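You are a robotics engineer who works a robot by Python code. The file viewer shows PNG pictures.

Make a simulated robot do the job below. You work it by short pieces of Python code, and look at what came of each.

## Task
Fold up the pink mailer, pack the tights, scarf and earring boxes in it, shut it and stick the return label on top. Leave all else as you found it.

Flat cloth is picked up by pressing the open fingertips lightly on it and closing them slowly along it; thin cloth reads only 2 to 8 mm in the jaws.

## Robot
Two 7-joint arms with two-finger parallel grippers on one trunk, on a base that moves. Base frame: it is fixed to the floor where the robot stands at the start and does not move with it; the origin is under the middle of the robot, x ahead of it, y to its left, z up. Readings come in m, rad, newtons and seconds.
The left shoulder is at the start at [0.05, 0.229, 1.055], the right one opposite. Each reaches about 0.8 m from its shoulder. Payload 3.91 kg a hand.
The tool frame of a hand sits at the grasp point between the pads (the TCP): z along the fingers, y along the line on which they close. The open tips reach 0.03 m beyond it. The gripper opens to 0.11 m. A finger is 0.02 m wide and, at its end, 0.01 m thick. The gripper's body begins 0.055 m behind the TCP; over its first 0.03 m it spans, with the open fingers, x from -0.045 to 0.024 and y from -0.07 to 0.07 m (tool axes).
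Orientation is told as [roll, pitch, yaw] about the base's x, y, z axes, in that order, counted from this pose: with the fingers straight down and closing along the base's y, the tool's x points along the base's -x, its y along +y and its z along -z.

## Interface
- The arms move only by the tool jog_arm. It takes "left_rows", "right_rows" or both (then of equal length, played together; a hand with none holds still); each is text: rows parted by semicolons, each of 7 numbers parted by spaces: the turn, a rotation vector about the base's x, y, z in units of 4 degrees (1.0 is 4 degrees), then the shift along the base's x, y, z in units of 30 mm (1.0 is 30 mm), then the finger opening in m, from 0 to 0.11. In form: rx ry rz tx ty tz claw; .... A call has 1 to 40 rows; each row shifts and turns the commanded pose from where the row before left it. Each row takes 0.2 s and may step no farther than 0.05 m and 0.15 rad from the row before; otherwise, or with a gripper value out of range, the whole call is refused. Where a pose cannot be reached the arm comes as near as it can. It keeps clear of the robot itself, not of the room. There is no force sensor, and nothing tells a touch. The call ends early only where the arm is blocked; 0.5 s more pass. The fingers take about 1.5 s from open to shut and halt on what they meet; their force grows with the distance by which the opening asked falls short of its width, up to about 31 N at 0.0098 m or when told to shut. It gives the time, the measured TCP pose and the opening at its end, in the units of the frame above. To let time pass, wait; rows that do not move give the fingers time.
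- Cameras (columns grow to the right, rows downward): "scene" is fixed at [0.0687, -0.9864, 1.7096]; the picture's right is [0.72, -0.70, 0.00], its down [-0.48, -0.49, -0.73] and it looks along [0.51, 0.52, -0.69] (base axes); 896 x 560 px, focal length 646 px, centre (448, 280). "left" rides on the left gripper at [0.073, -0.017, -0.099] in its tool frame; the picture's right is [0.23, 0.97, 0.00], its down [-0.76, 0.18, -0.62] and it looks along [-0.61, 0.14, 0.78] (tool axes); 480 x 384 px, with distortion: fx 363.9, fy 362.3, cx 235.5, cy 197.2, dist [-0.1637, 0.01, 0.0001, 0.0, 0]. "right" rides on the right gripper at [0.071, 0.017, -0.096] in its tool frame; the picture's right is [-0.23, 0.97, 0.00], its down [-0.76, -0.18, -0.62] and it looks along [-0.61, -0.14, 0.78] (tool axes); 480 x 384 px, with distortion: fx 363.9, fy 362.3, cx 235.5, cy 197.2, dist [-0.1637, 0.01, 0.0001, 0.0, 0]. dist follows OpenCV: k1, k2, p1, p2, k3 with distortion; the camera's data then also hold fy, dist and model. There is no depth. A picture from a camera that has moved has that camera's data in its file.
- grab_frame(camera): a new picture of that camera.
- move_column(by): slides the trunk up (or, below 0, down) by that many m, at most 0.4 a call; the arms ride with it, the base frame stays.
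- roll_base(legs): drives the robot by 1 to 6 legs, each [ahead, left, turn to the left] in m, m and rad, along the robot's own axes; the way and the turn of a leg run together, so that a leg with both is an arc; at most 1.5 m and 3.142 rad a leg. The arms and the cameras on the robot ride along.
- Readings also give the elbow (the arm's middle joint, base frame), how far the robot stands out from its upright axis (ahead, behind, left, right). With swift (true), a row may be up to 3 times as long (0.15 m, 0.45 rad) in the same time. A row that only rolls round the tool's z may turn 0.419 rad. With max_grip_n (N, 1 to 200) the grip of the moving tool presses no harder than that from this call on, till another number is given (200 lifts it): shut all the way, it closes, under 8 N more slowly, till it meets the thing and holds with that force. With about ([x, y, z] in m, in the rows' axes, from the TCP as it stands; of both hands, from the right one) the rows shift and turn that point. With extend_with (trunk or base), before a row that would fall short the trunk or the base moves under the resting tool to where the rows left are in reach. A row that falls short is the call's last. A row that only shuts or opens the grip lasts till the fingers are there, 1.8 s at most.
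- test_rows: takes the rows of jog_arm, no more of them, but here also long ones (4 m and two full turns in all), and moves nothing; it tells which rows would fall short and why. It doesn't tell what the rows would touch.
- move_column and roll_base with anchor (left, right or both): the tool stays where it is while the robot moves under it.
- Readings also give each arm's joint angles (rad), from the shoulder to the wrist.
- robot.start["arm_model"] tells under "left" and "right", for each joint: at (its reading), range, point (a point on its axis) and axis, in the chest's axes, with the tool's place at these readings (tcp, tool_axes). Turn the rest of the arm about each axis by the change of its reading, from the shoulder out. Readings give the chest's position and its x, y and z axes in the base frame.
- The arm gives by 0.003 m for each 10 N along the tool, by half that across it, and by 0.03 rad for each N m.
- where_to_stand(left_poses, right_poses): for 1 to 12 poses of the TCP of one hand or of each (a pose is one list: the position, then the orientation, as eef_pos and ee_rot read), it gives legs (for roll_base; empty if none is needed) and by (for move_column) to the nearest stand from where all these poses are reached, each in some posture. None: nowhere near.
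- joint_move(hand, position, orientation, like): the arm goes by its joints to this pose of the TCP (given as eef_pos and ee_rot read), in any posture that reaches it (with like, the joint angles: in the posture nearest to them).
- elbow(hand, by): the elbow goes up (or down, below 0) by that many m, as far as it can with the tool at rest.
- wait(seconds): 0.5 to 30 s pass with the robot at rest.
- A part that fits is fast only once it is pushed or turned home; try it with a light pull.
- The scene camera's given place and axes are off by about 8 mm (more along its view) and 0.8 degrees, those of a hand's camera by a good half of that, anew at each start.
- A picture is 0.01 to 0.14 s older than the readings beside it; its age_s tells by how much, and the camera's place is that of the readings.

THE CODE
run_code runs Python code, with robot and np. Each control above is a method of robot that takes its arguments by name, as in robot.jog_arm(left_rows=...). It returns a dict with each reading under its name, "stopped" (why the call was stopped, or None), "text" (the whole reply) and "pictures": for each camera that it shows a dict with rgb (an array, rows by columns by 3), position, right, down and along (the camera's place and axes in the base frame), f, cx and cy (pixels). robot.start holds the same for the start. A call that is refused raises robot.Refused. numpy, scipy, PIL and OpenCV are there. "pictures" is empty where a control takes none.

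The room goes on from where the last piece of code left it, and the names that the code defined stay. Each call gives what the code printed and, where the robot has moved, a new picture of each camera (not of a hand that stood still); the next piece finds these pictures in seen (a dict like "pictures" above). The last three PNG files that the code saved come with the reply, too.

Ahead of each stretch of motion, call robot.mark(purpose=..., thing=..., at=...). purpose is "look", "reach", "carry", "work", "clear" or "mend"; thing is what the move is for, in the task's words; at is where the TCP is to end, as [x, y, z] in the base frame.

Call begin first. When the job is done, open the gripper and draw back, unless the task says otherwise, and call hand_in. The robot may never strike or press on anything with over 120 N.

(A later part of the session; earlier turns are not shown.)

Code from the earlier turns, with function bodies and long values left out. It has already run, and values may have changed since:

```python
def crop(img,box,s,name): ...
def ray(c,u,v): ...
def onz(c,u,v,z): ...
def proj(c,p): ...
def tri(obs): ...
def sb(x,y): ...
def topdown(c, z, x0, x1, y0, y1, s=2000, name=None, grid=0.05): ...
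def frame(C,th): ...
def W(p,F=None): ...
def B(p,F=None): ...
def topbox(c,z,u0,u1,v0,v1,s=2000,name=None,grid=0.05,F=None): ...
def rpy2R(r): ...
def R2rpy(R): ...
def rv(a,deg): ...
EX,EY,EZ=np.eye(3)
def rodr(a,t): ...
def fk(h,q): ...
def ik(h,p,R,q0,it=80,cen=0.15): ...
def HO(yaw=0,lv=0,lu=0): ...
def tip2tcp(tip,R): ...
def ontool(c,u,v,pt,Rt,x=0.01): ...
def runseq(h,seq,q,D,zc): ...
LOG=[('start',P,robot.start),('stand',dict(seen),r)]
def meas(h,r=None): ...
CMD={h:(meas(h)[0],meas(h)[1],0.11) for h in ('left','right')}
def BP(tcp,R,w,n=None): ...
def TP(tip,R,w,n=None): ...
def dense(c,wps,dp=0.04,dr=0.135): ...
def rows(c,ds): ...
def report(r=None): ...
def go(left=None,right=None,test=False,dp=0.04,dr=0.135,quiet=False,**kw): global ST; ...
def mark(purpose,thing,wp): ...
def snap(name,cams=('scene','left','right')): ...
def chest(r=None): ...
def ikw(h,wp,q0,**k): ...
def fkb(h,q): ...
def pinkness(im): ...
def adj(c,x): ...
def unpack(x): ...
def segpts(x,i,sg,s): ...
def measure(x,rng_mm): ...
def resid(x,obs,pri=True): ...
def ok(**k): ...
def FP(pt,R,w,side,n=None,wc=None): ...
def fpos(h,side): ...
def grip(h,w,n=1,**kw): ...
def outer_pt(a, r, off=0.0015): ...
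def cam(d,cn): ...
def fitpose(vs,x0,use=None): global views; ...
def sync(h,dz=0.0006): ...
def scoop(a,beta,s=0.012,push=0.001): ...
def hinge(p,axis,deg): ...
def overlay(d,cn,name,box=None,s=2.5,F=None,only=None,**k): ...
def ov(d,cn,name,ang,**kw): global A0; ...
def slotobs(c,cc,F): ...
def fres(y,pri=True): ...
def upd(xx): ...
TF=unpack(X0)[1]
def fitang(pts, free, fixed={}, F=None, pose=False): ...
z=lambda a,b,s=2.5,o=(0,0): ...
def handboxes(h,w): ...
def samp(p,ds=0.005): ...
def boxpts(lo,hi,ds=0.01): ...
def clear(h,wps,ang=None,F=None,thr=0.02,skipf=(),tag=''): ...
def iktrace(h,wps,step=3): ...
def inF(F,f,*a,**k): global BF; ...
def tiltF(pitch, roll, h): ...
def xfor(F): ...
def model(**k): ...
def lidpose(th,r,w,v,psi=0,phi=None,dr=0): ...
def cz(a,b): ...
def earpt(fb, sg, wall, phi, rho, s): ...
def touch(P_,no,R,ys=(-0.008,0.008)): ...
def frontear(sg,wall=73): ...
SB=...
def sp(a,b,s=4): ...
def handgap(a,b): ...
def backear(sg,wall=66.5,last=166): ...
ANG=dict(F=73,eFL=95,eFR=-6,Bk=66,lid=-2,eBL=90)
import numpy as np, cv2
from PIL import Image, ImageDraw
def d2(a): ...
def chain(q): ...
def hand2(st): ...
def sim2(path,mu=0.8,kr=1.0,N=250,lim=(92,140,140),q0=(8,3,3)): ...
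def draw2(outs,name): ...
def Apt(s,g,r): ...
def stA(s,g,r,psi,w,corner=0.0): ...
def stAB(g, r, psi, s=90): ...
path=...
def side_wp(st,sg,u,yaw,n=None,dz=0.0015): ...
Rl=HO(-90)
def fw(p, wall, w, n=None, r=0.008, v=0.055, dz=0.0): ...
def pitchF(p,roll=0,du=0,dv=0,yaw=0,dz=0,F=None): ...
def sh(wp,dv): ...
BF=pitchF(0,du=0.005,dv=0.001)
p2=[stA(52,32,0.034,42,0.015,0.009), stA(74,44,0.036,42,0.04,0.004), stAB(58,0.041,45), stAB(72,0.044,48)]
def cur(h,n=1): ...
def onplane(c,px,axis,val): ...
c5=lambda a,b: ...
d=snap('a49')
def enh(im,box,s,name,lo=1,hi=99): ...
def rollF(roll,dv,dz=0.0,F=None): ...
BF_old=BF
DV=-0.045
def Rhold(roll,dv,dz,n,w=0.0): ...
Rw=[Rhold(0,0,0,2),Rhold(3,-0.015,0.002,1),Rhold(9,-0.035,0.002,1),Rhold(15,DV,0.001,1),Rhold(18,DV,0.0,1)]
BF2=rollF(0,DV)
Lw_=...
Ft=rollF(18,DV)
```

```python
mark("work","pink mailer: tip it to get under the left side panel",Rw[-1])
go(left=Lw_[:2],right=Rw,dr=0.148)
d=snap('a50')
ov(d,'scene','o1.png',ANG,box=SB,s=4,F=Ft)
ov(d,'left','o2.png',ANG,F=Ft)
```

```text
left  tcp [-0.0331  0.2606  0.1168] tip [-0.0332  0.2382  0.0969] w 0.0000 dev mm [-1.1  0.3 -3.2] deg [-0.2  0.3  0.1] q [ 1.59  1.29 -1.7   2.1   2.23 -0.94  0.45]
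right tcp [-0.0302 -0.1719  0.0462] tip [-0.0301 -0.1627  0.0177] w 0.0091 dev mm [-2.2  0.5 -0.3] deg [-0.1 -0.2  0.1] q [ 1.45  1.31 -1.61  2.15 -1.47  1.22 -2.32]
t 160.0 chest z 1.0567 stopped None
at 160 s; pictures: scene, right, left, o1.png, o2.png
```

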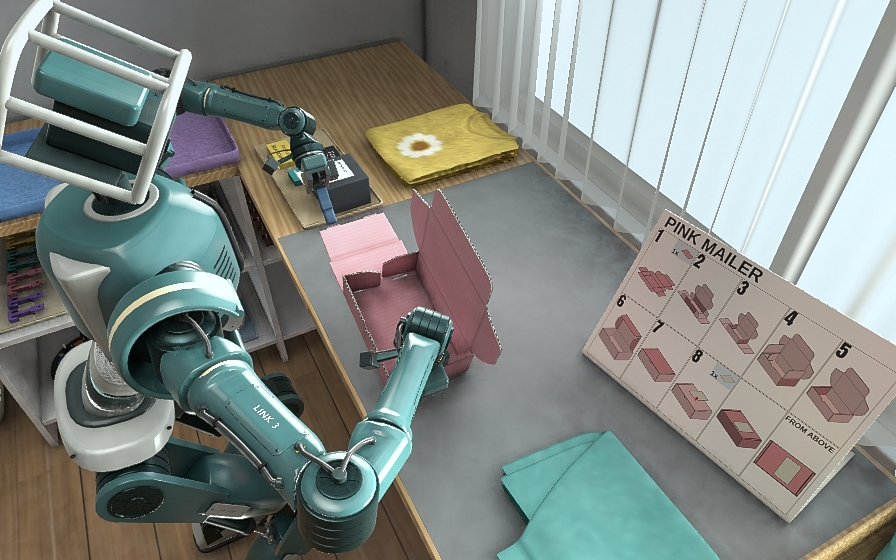

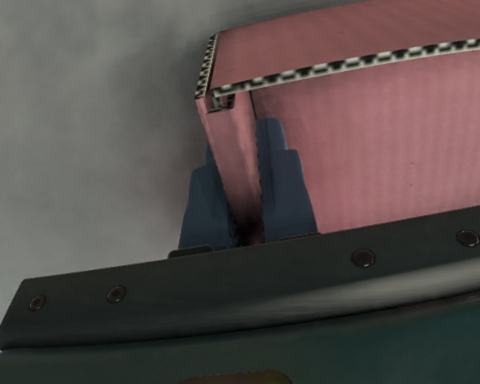

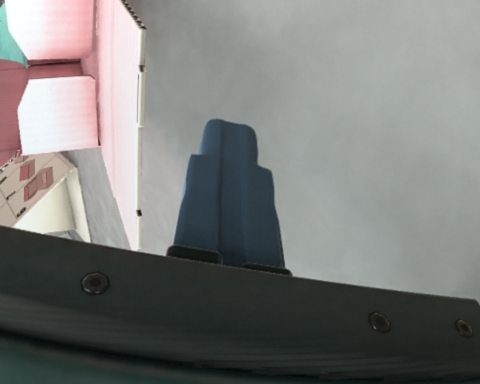

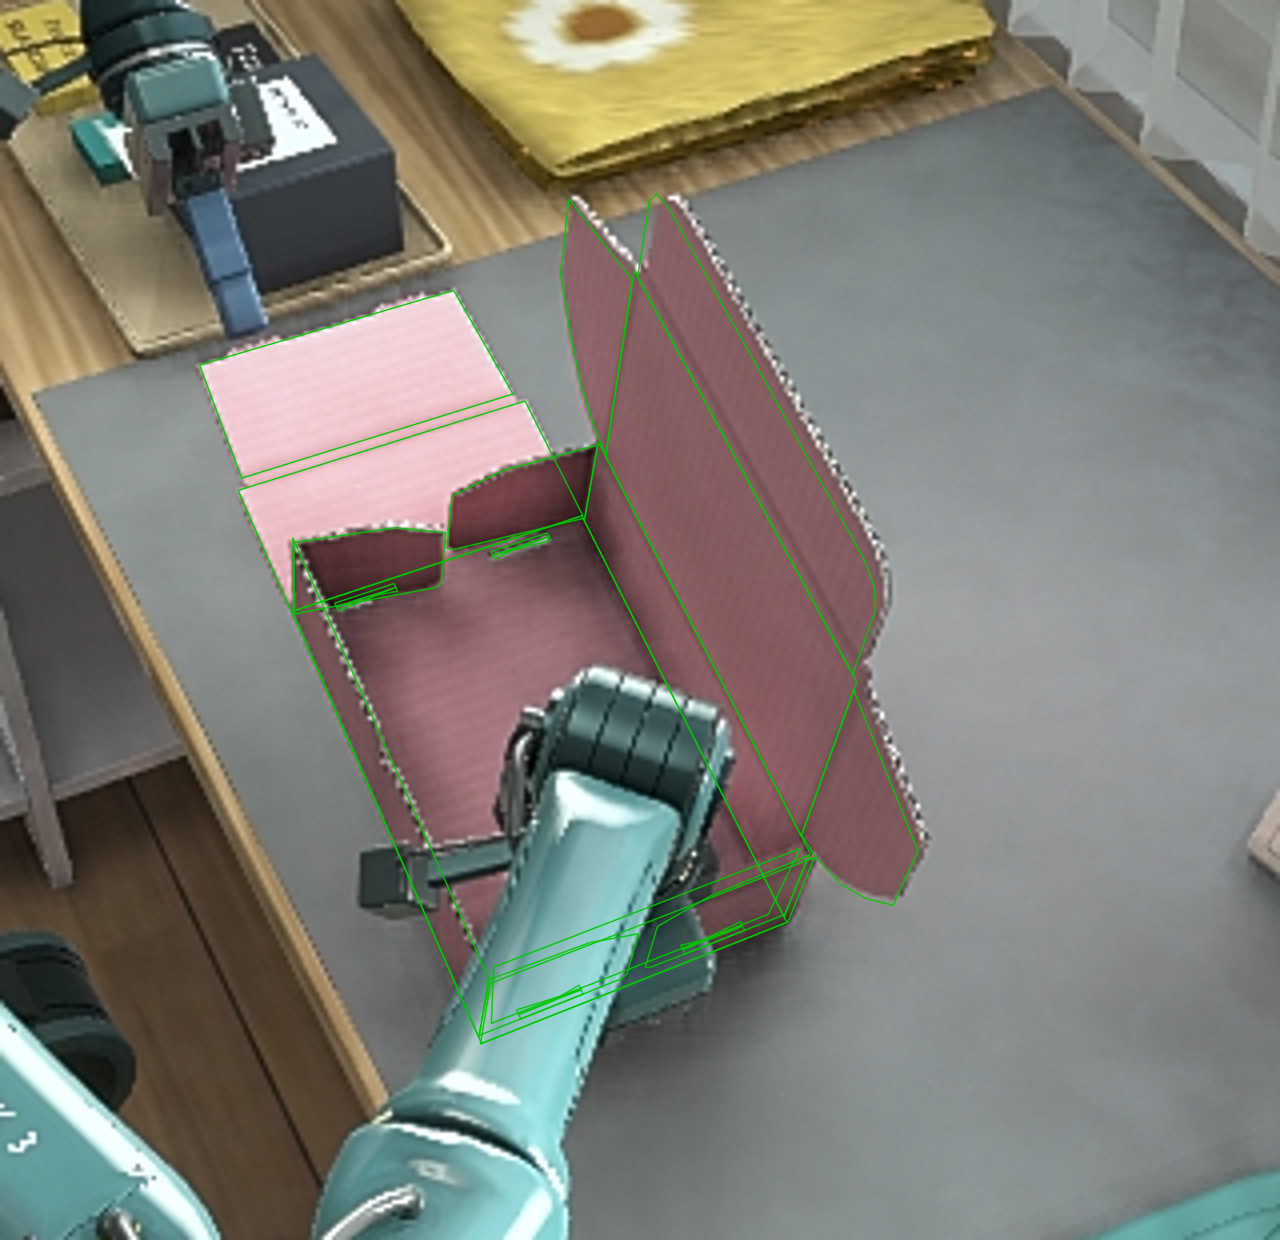

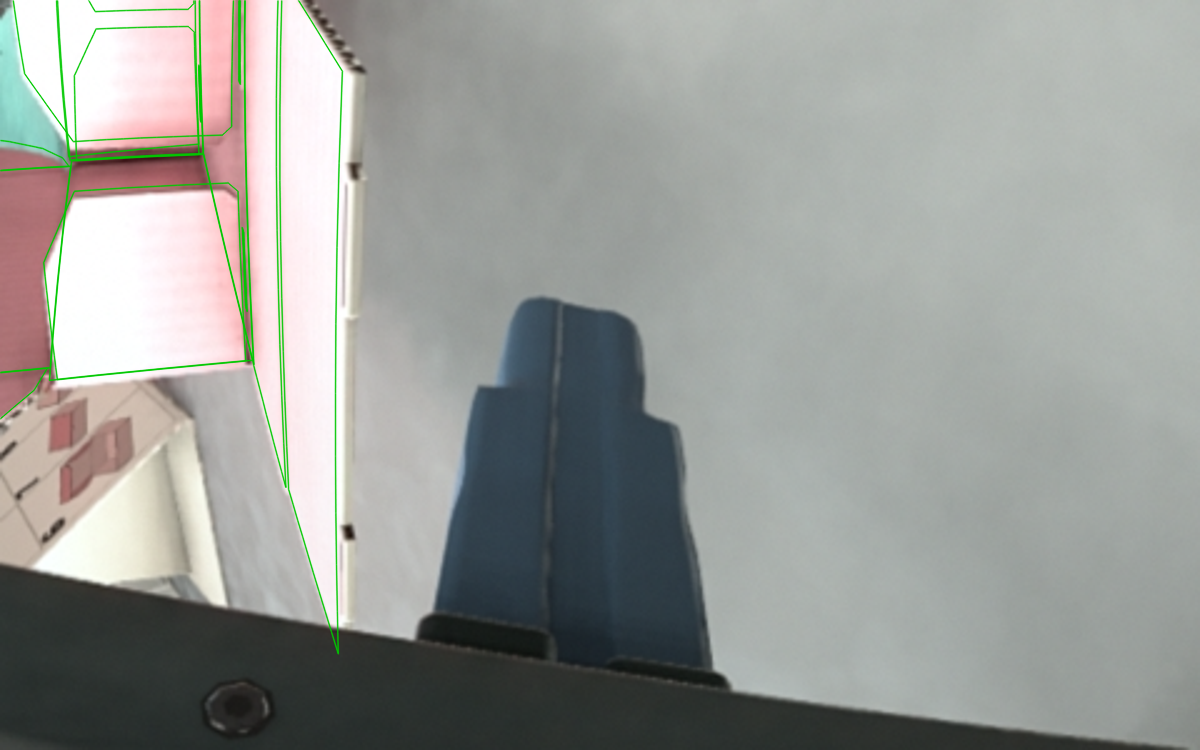

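```python
BF=BF2
L1=Lw_[2:]+[side_wp(path[2],1,-0.03,0,4,dz=0.003)]
R1=[Rhold(18,DV,0,3),Rhold(13,DV,0,1),Rhold(7,DV,0,1),Rhold(2,DV,-0.001,1),Rhold(-1.5,DV,-0.003,1)]
mark("reach","pink mailer: under the left side panel",L1[-1])
go(left=L1,right=R1)
d0=snap('a51')
L2=[sh(side_wp(s,1,-0.03,0,n,dz=0.003),(0.001,0.001,0)) for s,n in zip(p2,(2,3,3,2))]
A2=dict(ANG); A2.update(sL=30,r1L=10,r2L=10)
ov(d0,'left','o2.png',A2)
ov(d0,'scene','o1.png',A2,box=SB,s=4)
print(ok(left=L2),[handgap(w,cur('right'))[0] for w in L2])
```

```text
left  tcp [-0.0318  0.2348  0.0821] tip [-0.0318  0.2125  0.0621] w 0.0000 dev mm [-1.8  1.  -1.8] deg [-0.1 -0.   0. ] q [ 1.6   1.08 -1.83  2.13  2.09 -0.7   0.68]
right tcp [-0.0299 -0.11    0.0457] tip [-0.0298 -0.1103  0.0157] w 0.0091 dev mm [-1.9  0.7  1.4] deg [ 0.8 -0.2  0.1] q [ 1.56  1.09 -1.68  2.19 -1.66  1.48 -2.01]
t 161.9 chest z 1.0532 stopped None
10 rows: every row is in reach
True [np.float64(0.208), np.float64(0.156), np.float64(0.113), np.float64(0.105)]
at 162 s; pictures: scene, right, left, o2.png, o1.png
```

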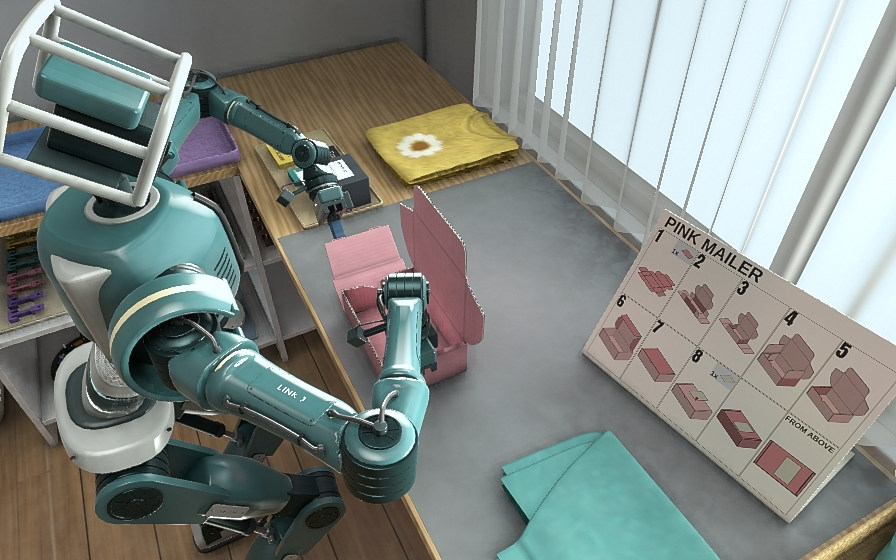

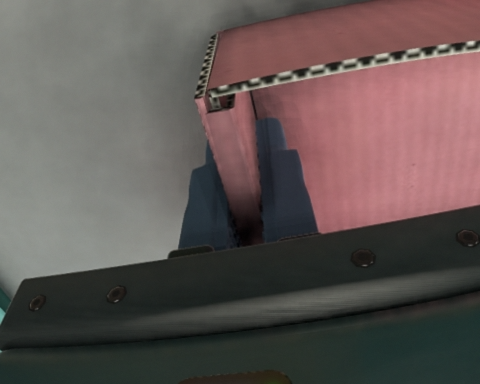

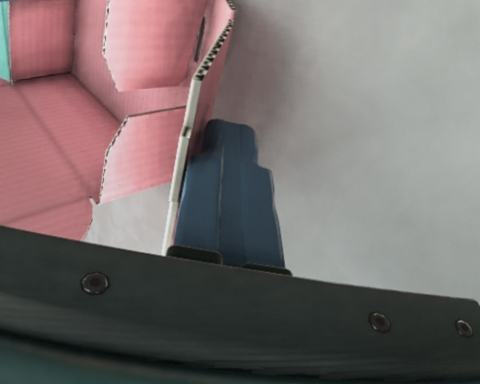

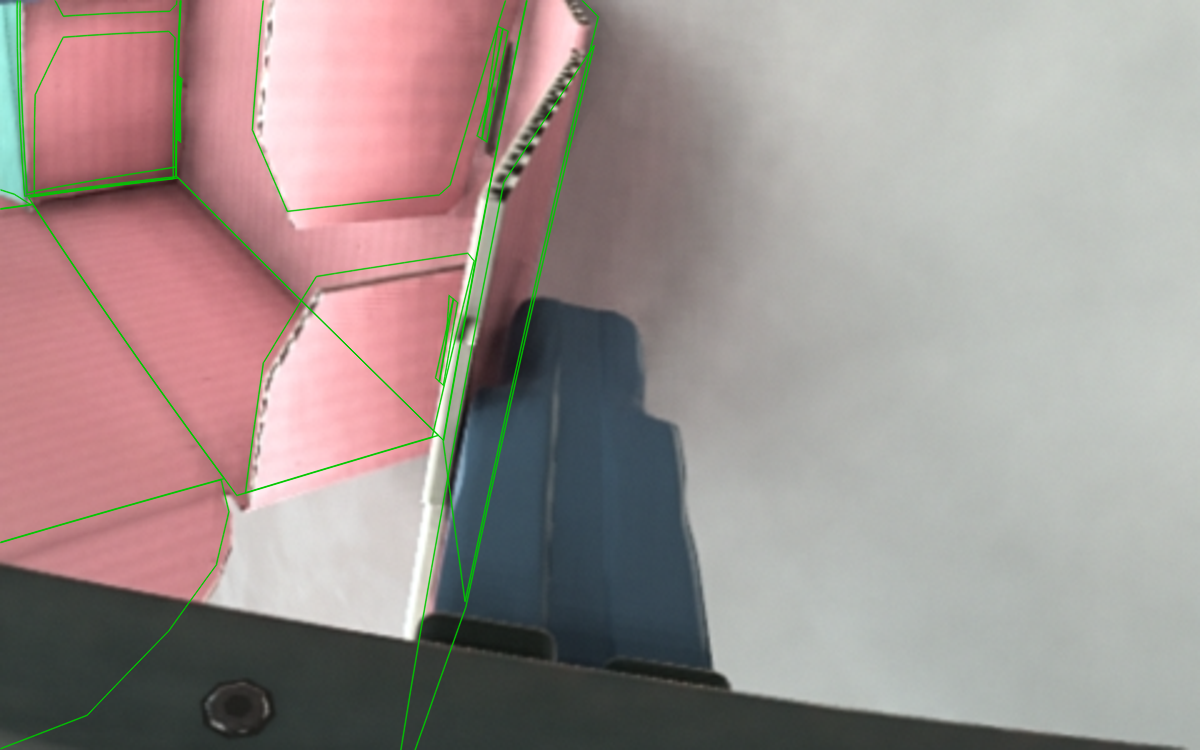

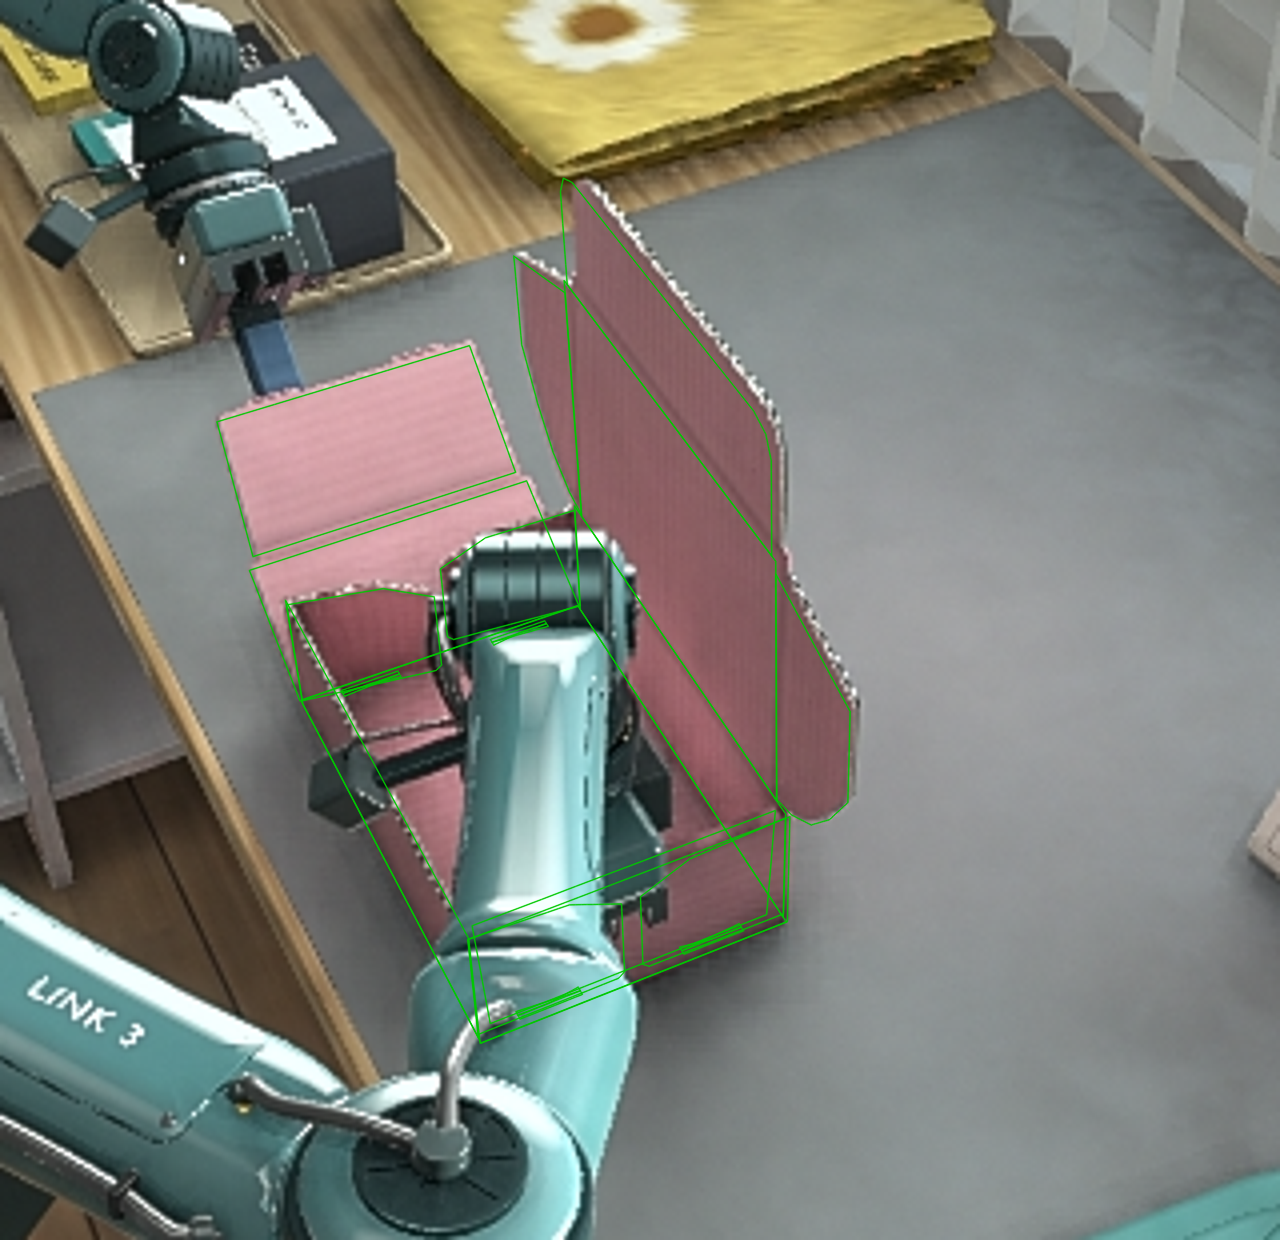

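```python
BF=pitchF(0,du=0.002,dv=0.0015)
p4=p2+[stAB(95,0.047,56),stAB(118,0.05,68),stAB(138,0.053,83)]
print(np.round(p4,4))
L2=[sh(side_wp(s,1,-0.032,0,n,dz=0.0025),(0.001,0.0,0)) for s,n in zip(p4,(2,3,3,2,2,2,2))]
print(ok(left=L2),handgap(L2[-1],cur('right')))
mark("work","pink mailer: raise the left side wall and roll its inner wall",L2[-1])
go(left=L2)
d=snap('a52')
A2=dict(ANG); A2.update(sL=90,r1L=69,r2L=69,eFL=92,eBL=90)
ov(d,'left','o2.png',A2)
ov(d,'scene','o1.png',A2,box=SB,s=4)
```

```text
[[-0.0624  0.0837 42.      0.015 ]
 [-0.0195  0.0897 42.      0.04  ]
 [ 0.0179  0.0809 45.      0.0541]
 [ 0.0219  0.0708 48.      0.0622]
 [ 0.0251  0.0555 56.      0.0635]
 [ 0.0243  0.0424 68.      0.0551]
 [ 0.0204  0.0329 83.      0.0436]]
16 rows: every row is in reach
True (np.float64(0.076), 'body', 'body')
left  tcp [-0.0318  0.0996  0.0649] tip [-0.0317  0.096   0.0352] w 0.0432 dev mm [-0.8  0.8 -0.3] deg [ 0.1 -0.2 -0. ] q [ 1.95  0.18 -2.02  1.86  1.86 -1.    1.5 ]
right tcp [-0.03   -0.1117  0.0458] tip [-0.0299 -0.1121  0.0158] w 0.0091 dev mm [-0.   0.5  1.5] deg [ 0.8 -0.2  0. ] q [ 1.55  1.09 -1.69  2.19 -1.66  1.48 -2.01]
t 165.9 chest z 1.0533 stopped None
at 166 s; pictures: scene, left, o2.png, o1.png
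```

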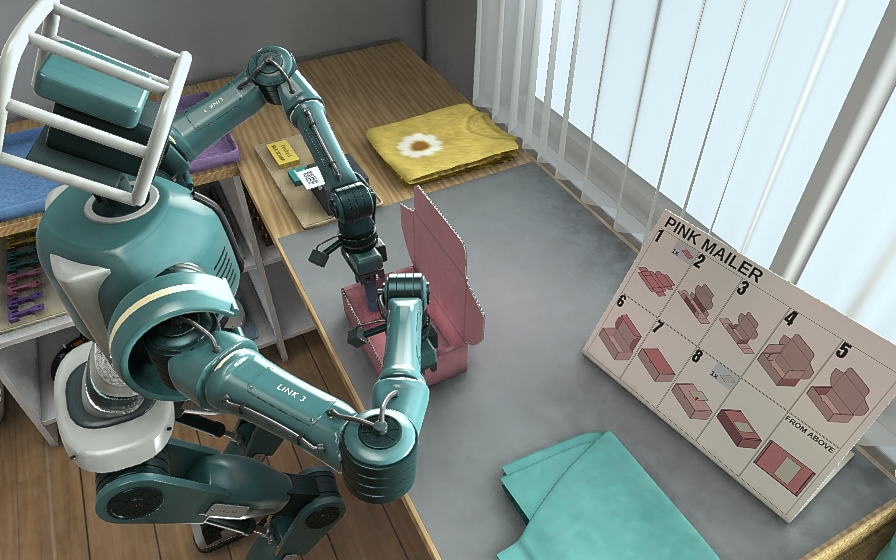

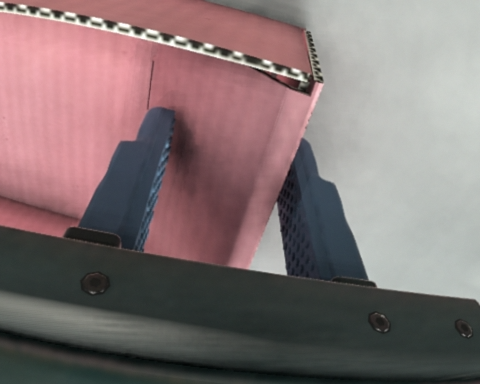

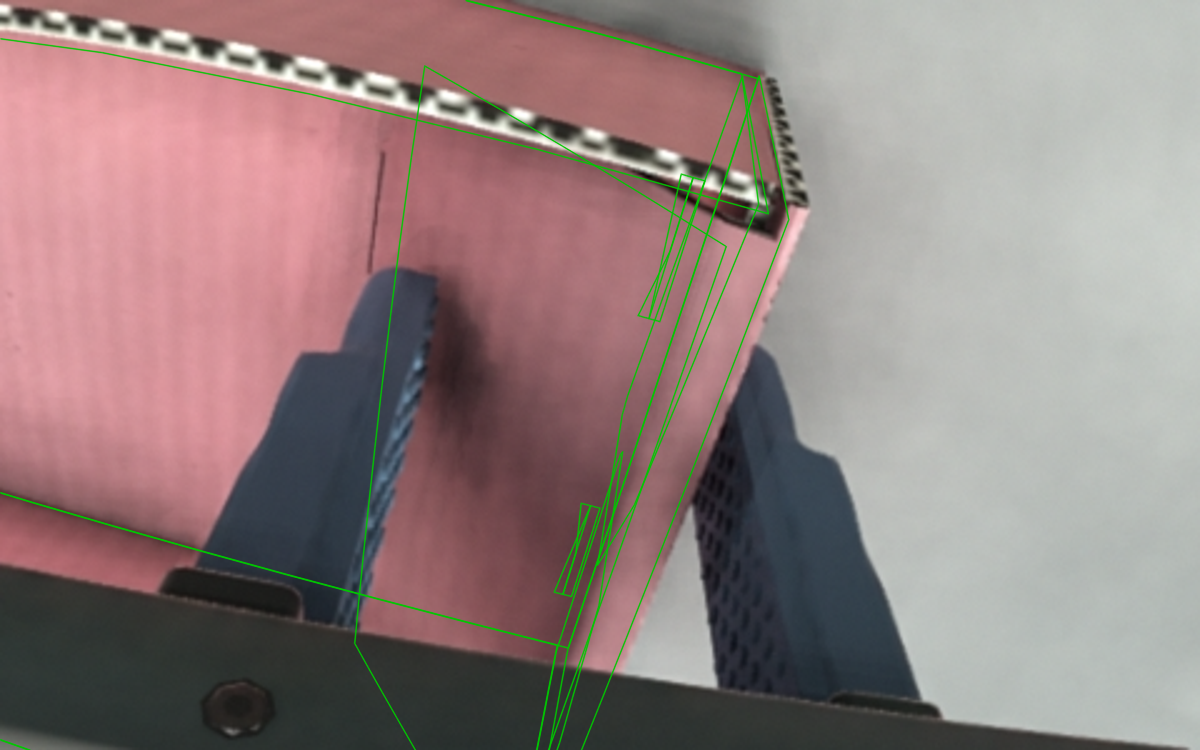

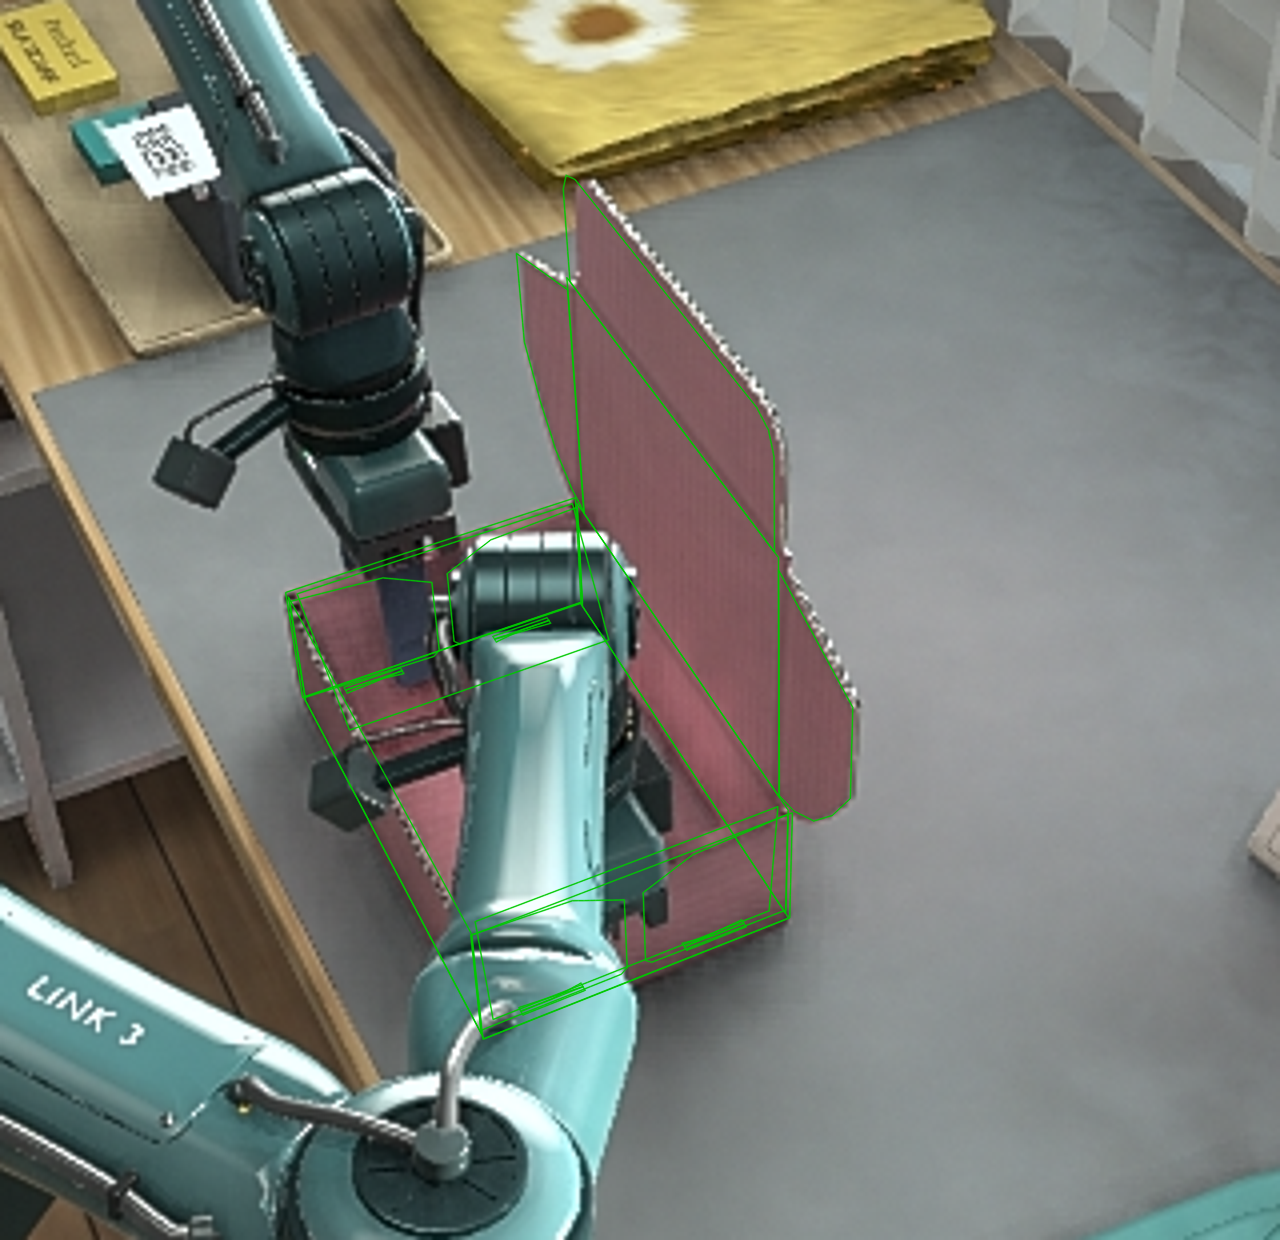

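```python
L3=[TP((-0.031,0.1005,0.027),HO(0,-2),0.042,1),TP((-0.031,0.1055,0.0205),HO(0,-10),0.040,1),TP((-0.031,0.1085,0.0195),HO(0,-8),0.022,2),TP((-0.031,0.1105,0.0195),HO(0,-4),0.006,2),TP((-0.031,0.112,0.020),HO(0,0),0.0,2)]
print(ok(left=L3),handgap(L3[1],cur('right')))
mark("work","pink mailer: press the left inner wall out against the ears",L3[-1])
go(left=L3,dr=0.148)
d=snap('a53')
crop(d['left']['rgb'],(140,20,340,260),5,'c1.png')
```

```text
10 rows: every row is in reach
True (np.float64(0.049), 'body', 'body')
left  tcp [-0.0332  0.1116  0.0515] tip [-0.0331  0.1117  0.0215] w 0.0084 dev mm [-2.2 -0.4  1.5] deg [ 0.2 -0.1 -0.2] q [ 1.96  0.12 -2.07  1.83  1.88 -1.06  1.5 ]
right tcp [-0.0301 -0.1122  0.0458] tip [-0.0299 -0.1125  0.0158] w 0.0091 dev mm [-0.1  0.1  1.5] deg [ 0.8 -0.3  0. ] q [ 1.55  1.09 -1.69  2.19 -1.66  1.48 -2.01]
t 168.0 chest z 1.0534 stopped None
at 168 s; pictures: scene, left, c1.png
```

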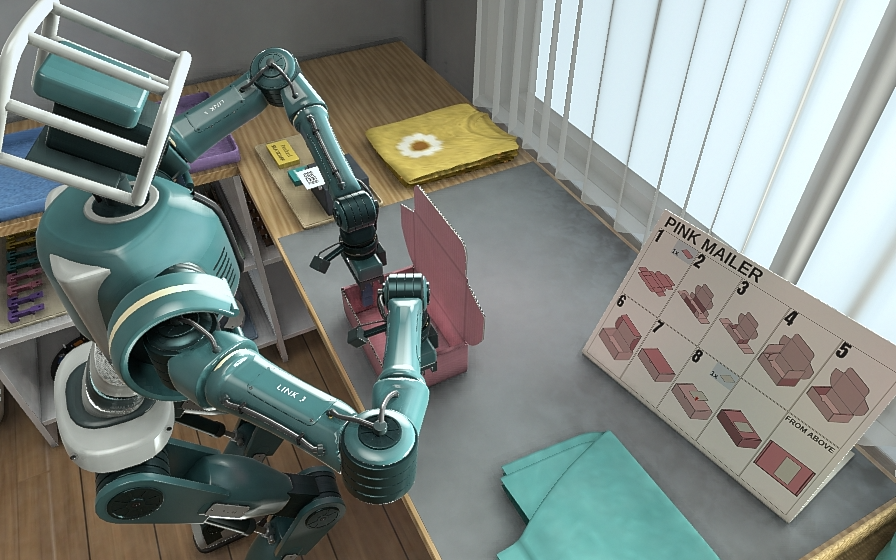

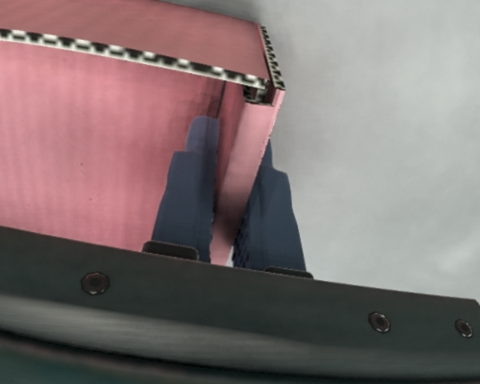

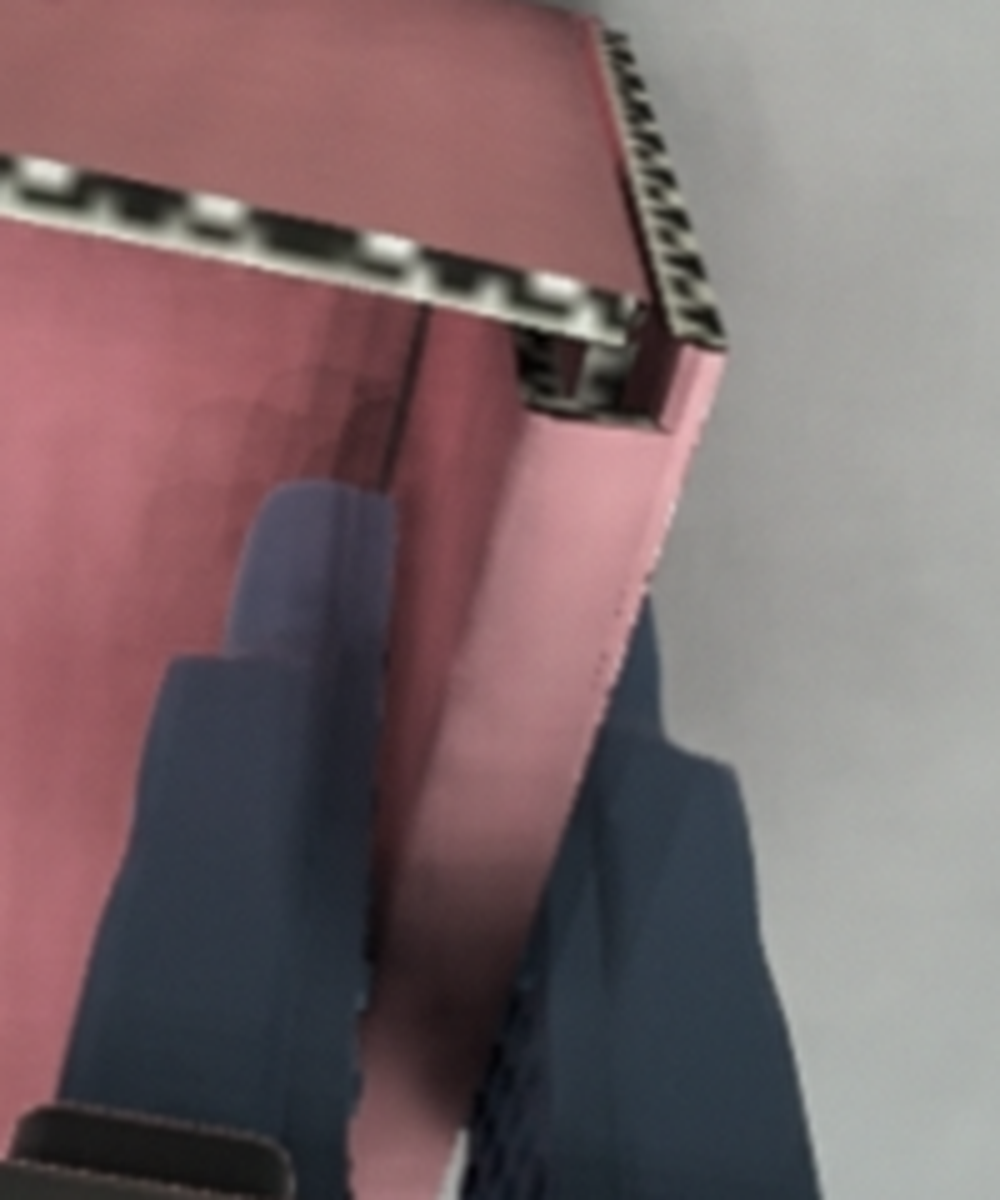

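```python
L4=[TP((-0.031,0.112,0.017),HO(0,0),0.0035,1),TP((-0.031,0.112,0.008),HO(0,0),0.0035,3)]
mark("work","pink mailer: press the left tabs home",L4[-1])
go(left=L4)
d0=snap('a54')
crop(d0['left']['rgb'],(140,20,340,260),5,'c1.png')
L5=[TP((-0.031,0.112,0.0165),HO(0,0),0.0035,1),TP((-0.031,0.112,0.0175),HO(0,0),0.026,2)]
mark("work","pink mailer: check that the left tabs hold",L5[-1])
go(left=L5)
d=snap('a55')
crop(d['left']['rgb'],(140,20,340,260),5,'c2.png')
```

```text
left  tcp [-0.0332  0.1109  0.0463] tip [-0.0331  0.1111  0.0163] w 0.0096 dev mm [-2.2 -1.1  8.3] deg [ 0.3 -0.3 -0.1] q [ 1.95  0.11 -2.08  1.83  1.86 -1.05  1.51]
right tcp [-0.0301 -0.1121  0.0458] tip [-0.03   -0.1124  0.0158] w 0.0091 dev mm [-0.1  0.2  1.5] deg [ 0.8 -0.3  0. ] q [ 1.55  1.09 -1.69  2.18 -1.66  1.48 -2.01]
t 169.1 chest z 1.0545 stopped None
left  tcp [-0.0319  0.1135  0.0474] tip [-0.032   0.1136  0.0174] w 0.0263 dev mm [-0.9  1.5 -0.1] deg [ 0.1  0.2 -0.1] q [ 1.95  0.12 -2.07  1.83  1.87 -1.06  1.5 ]
right tcp [-0.0301 -0.1119  0.0458] tip [-0.0299 -0.1123  0.0158] w 0.0091 dev mm [-0.1  0.3  1.5] deg [ 0.8 -0.3  0. ] q [ 1.55  1.09 -1.69  2.19 -1.66  1.48 -2.01]
t 170.1 chest z 1.0539 stopped None
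at 170 s; pictures: scene, left, c1.png, c2.png
```

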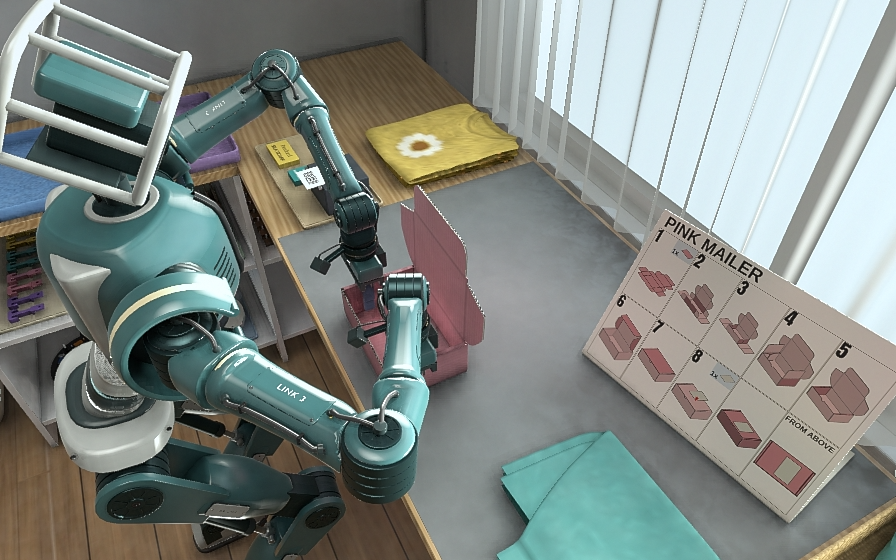

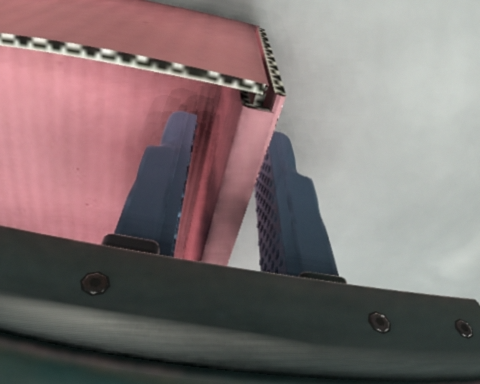

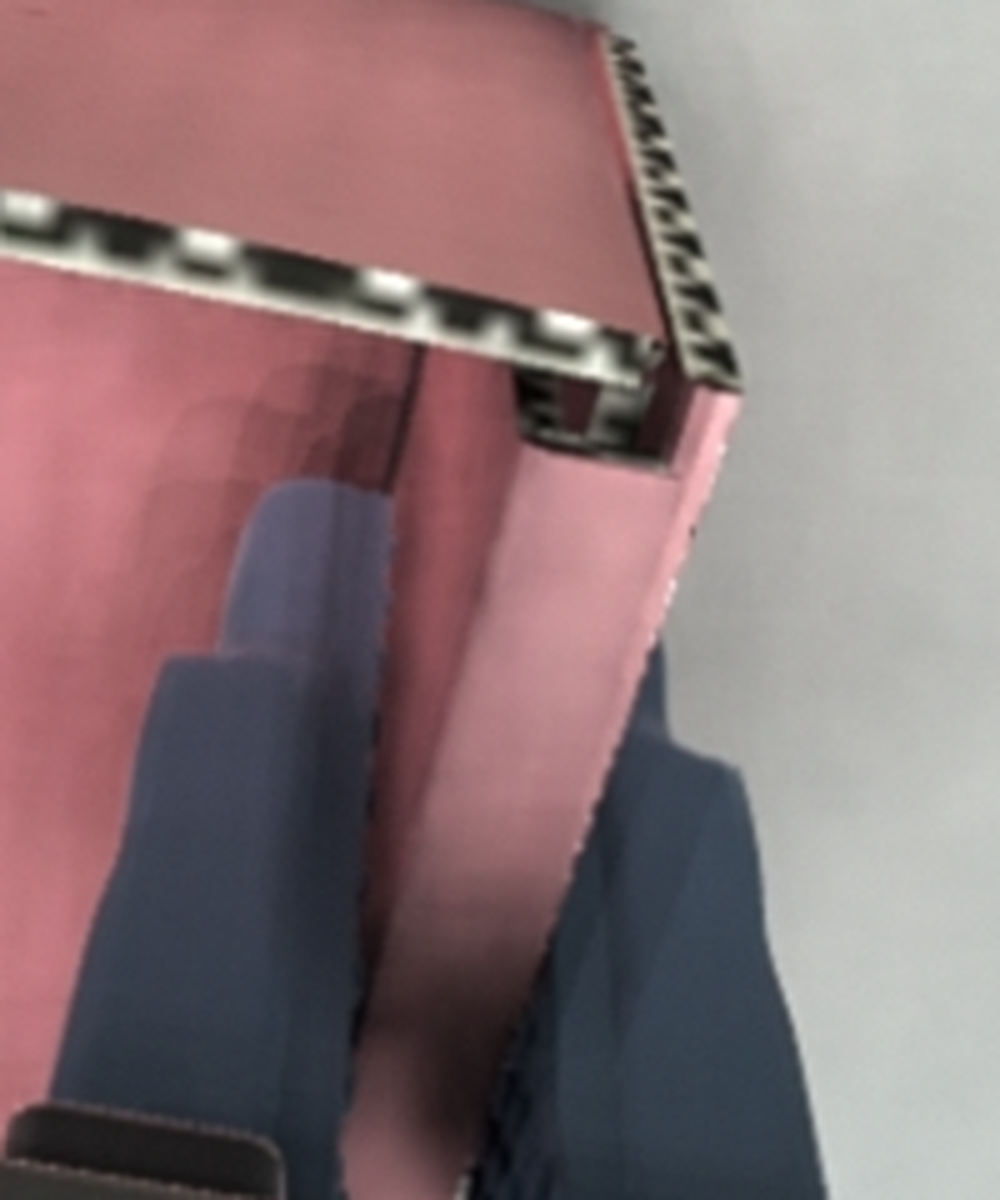

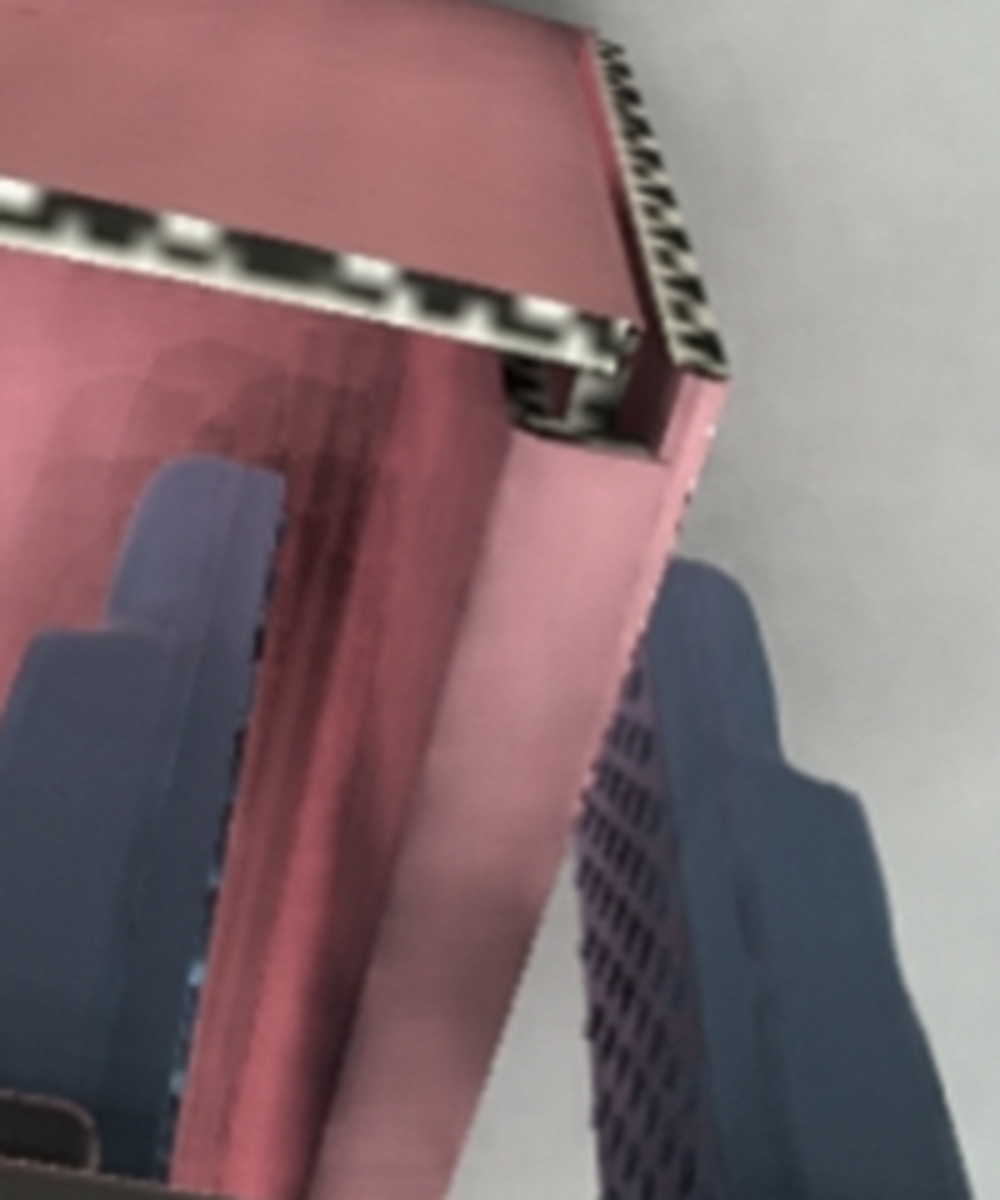

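```python
ANG.update(sL=90,r1L=90,r2L=90,eFL=90,eBL=90,F=89.5,Bk=89.5,lid=0.5)
print([ (l[0],list(l[1].keys())) for l in LOG[:3]], [l[0] for l in LOG])
im0=robot.start['pictures']['scene']['rgb']
D={l[0]:l[1] for l in LOG}
box=(245,115,395,235)
a=Image.fromarray(im0).crop(box).resize((1050,840),Image.LANCZOS); b=Image.fromarray(D['a42']['scene']['rgb']).crop(box).resize((1050,840),Image.LANCZOS)
o=Image.new('RGB',(2100,840)); o.paste(a,(0,0)); o.paste(b,(1050,0)); o.save('c1.png')
```

```text
[('start', ['scene', 'right', 'left']), ('stand', ['scene', 'right', 'left']), ('hover1', ['scene', 'left', 'right'])] ['start', 'stand', 'hover1', 'frontEL0', 'frontEL1', 'front105', 'frontEL2', 'front28', 'dragged', 'dragged2', 'front105b', 'swap', 'front45', 'front110', 'front110rel', 'front110rel2', 'front160', 'front160rel', 'prelift', 'lifted', 'propped', 'back100', 'back104', 'back142', 'backrel', 'earFL', 'shifted', 'preBL', 'earBL', 'preFR', 'earFR', 'a36', 'a37', 'a38', 'a39', 'a40', 'a41', 'a42', 'a43', 'a44', 'a45', 'a46', 'a47', 'a48', 'a49', 'a50', 'a51', 'a52', 'a53', 'a54', 'a55']
at 170 s; pictures: none, as the robot has not moved
```

View /workdir/runs/start0/c1.png

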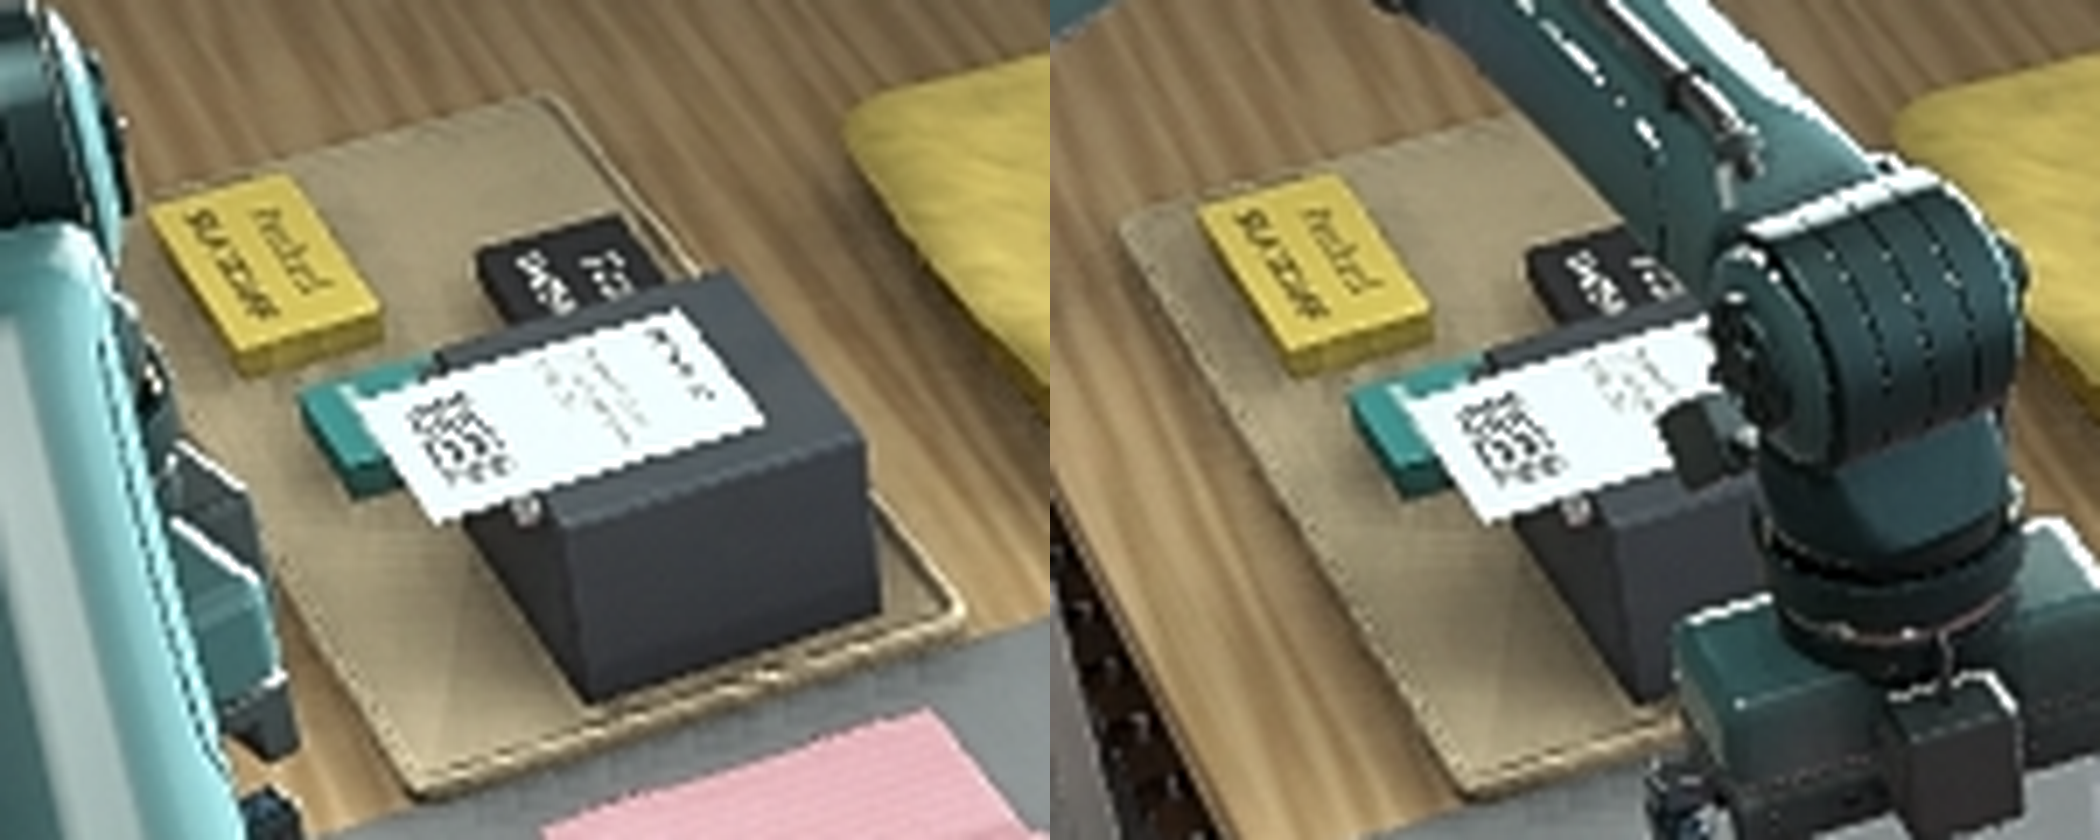

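```python
tr=W([0.0,0.52,0.01],TF)
hits=[]
for nm,dd,*_ in LOG:
    for cn in ('left','right'):
        if cn in dd:
            c=cam(dd,cn); dv=tr-np.array(c['position']); 
            if dv@np.array(c['along'])>0.75*np.linalg.norm(dv):
                px=proj(c,tr); 
                if 0<px[0]<480 and 0<px[1]<260: hits.append((nm,cn,np.round(px)))
print(hits)
if hits:
    o=Image.new('RGB',(480*min(4,len(hits)),384*(-(-len(hits)//4))))
    for i,(nm,cn,_) in enumerate(hits): o.paste(Image.fromarray(D[nm][cn]['rgb']),(480*(i%4),384*(i//4)))
    o.save('c2.png')
```

```text
[('start', 'left', array([  7., 260.])), ('prelift', 'right', array([230.,  42.])), ('lifted', 'right', array([230.,  43.])), ('propped', 'right', array([251.,  48.])), ('back100', 'right', array([248.,  57.])), ('back104', 'right', array([246.,  57.])), ('back142', 'right', array([246.,  53.])), ('backrel', 'right', array([245.,  61.]))]
at 170 s; pictures: c2.png
```

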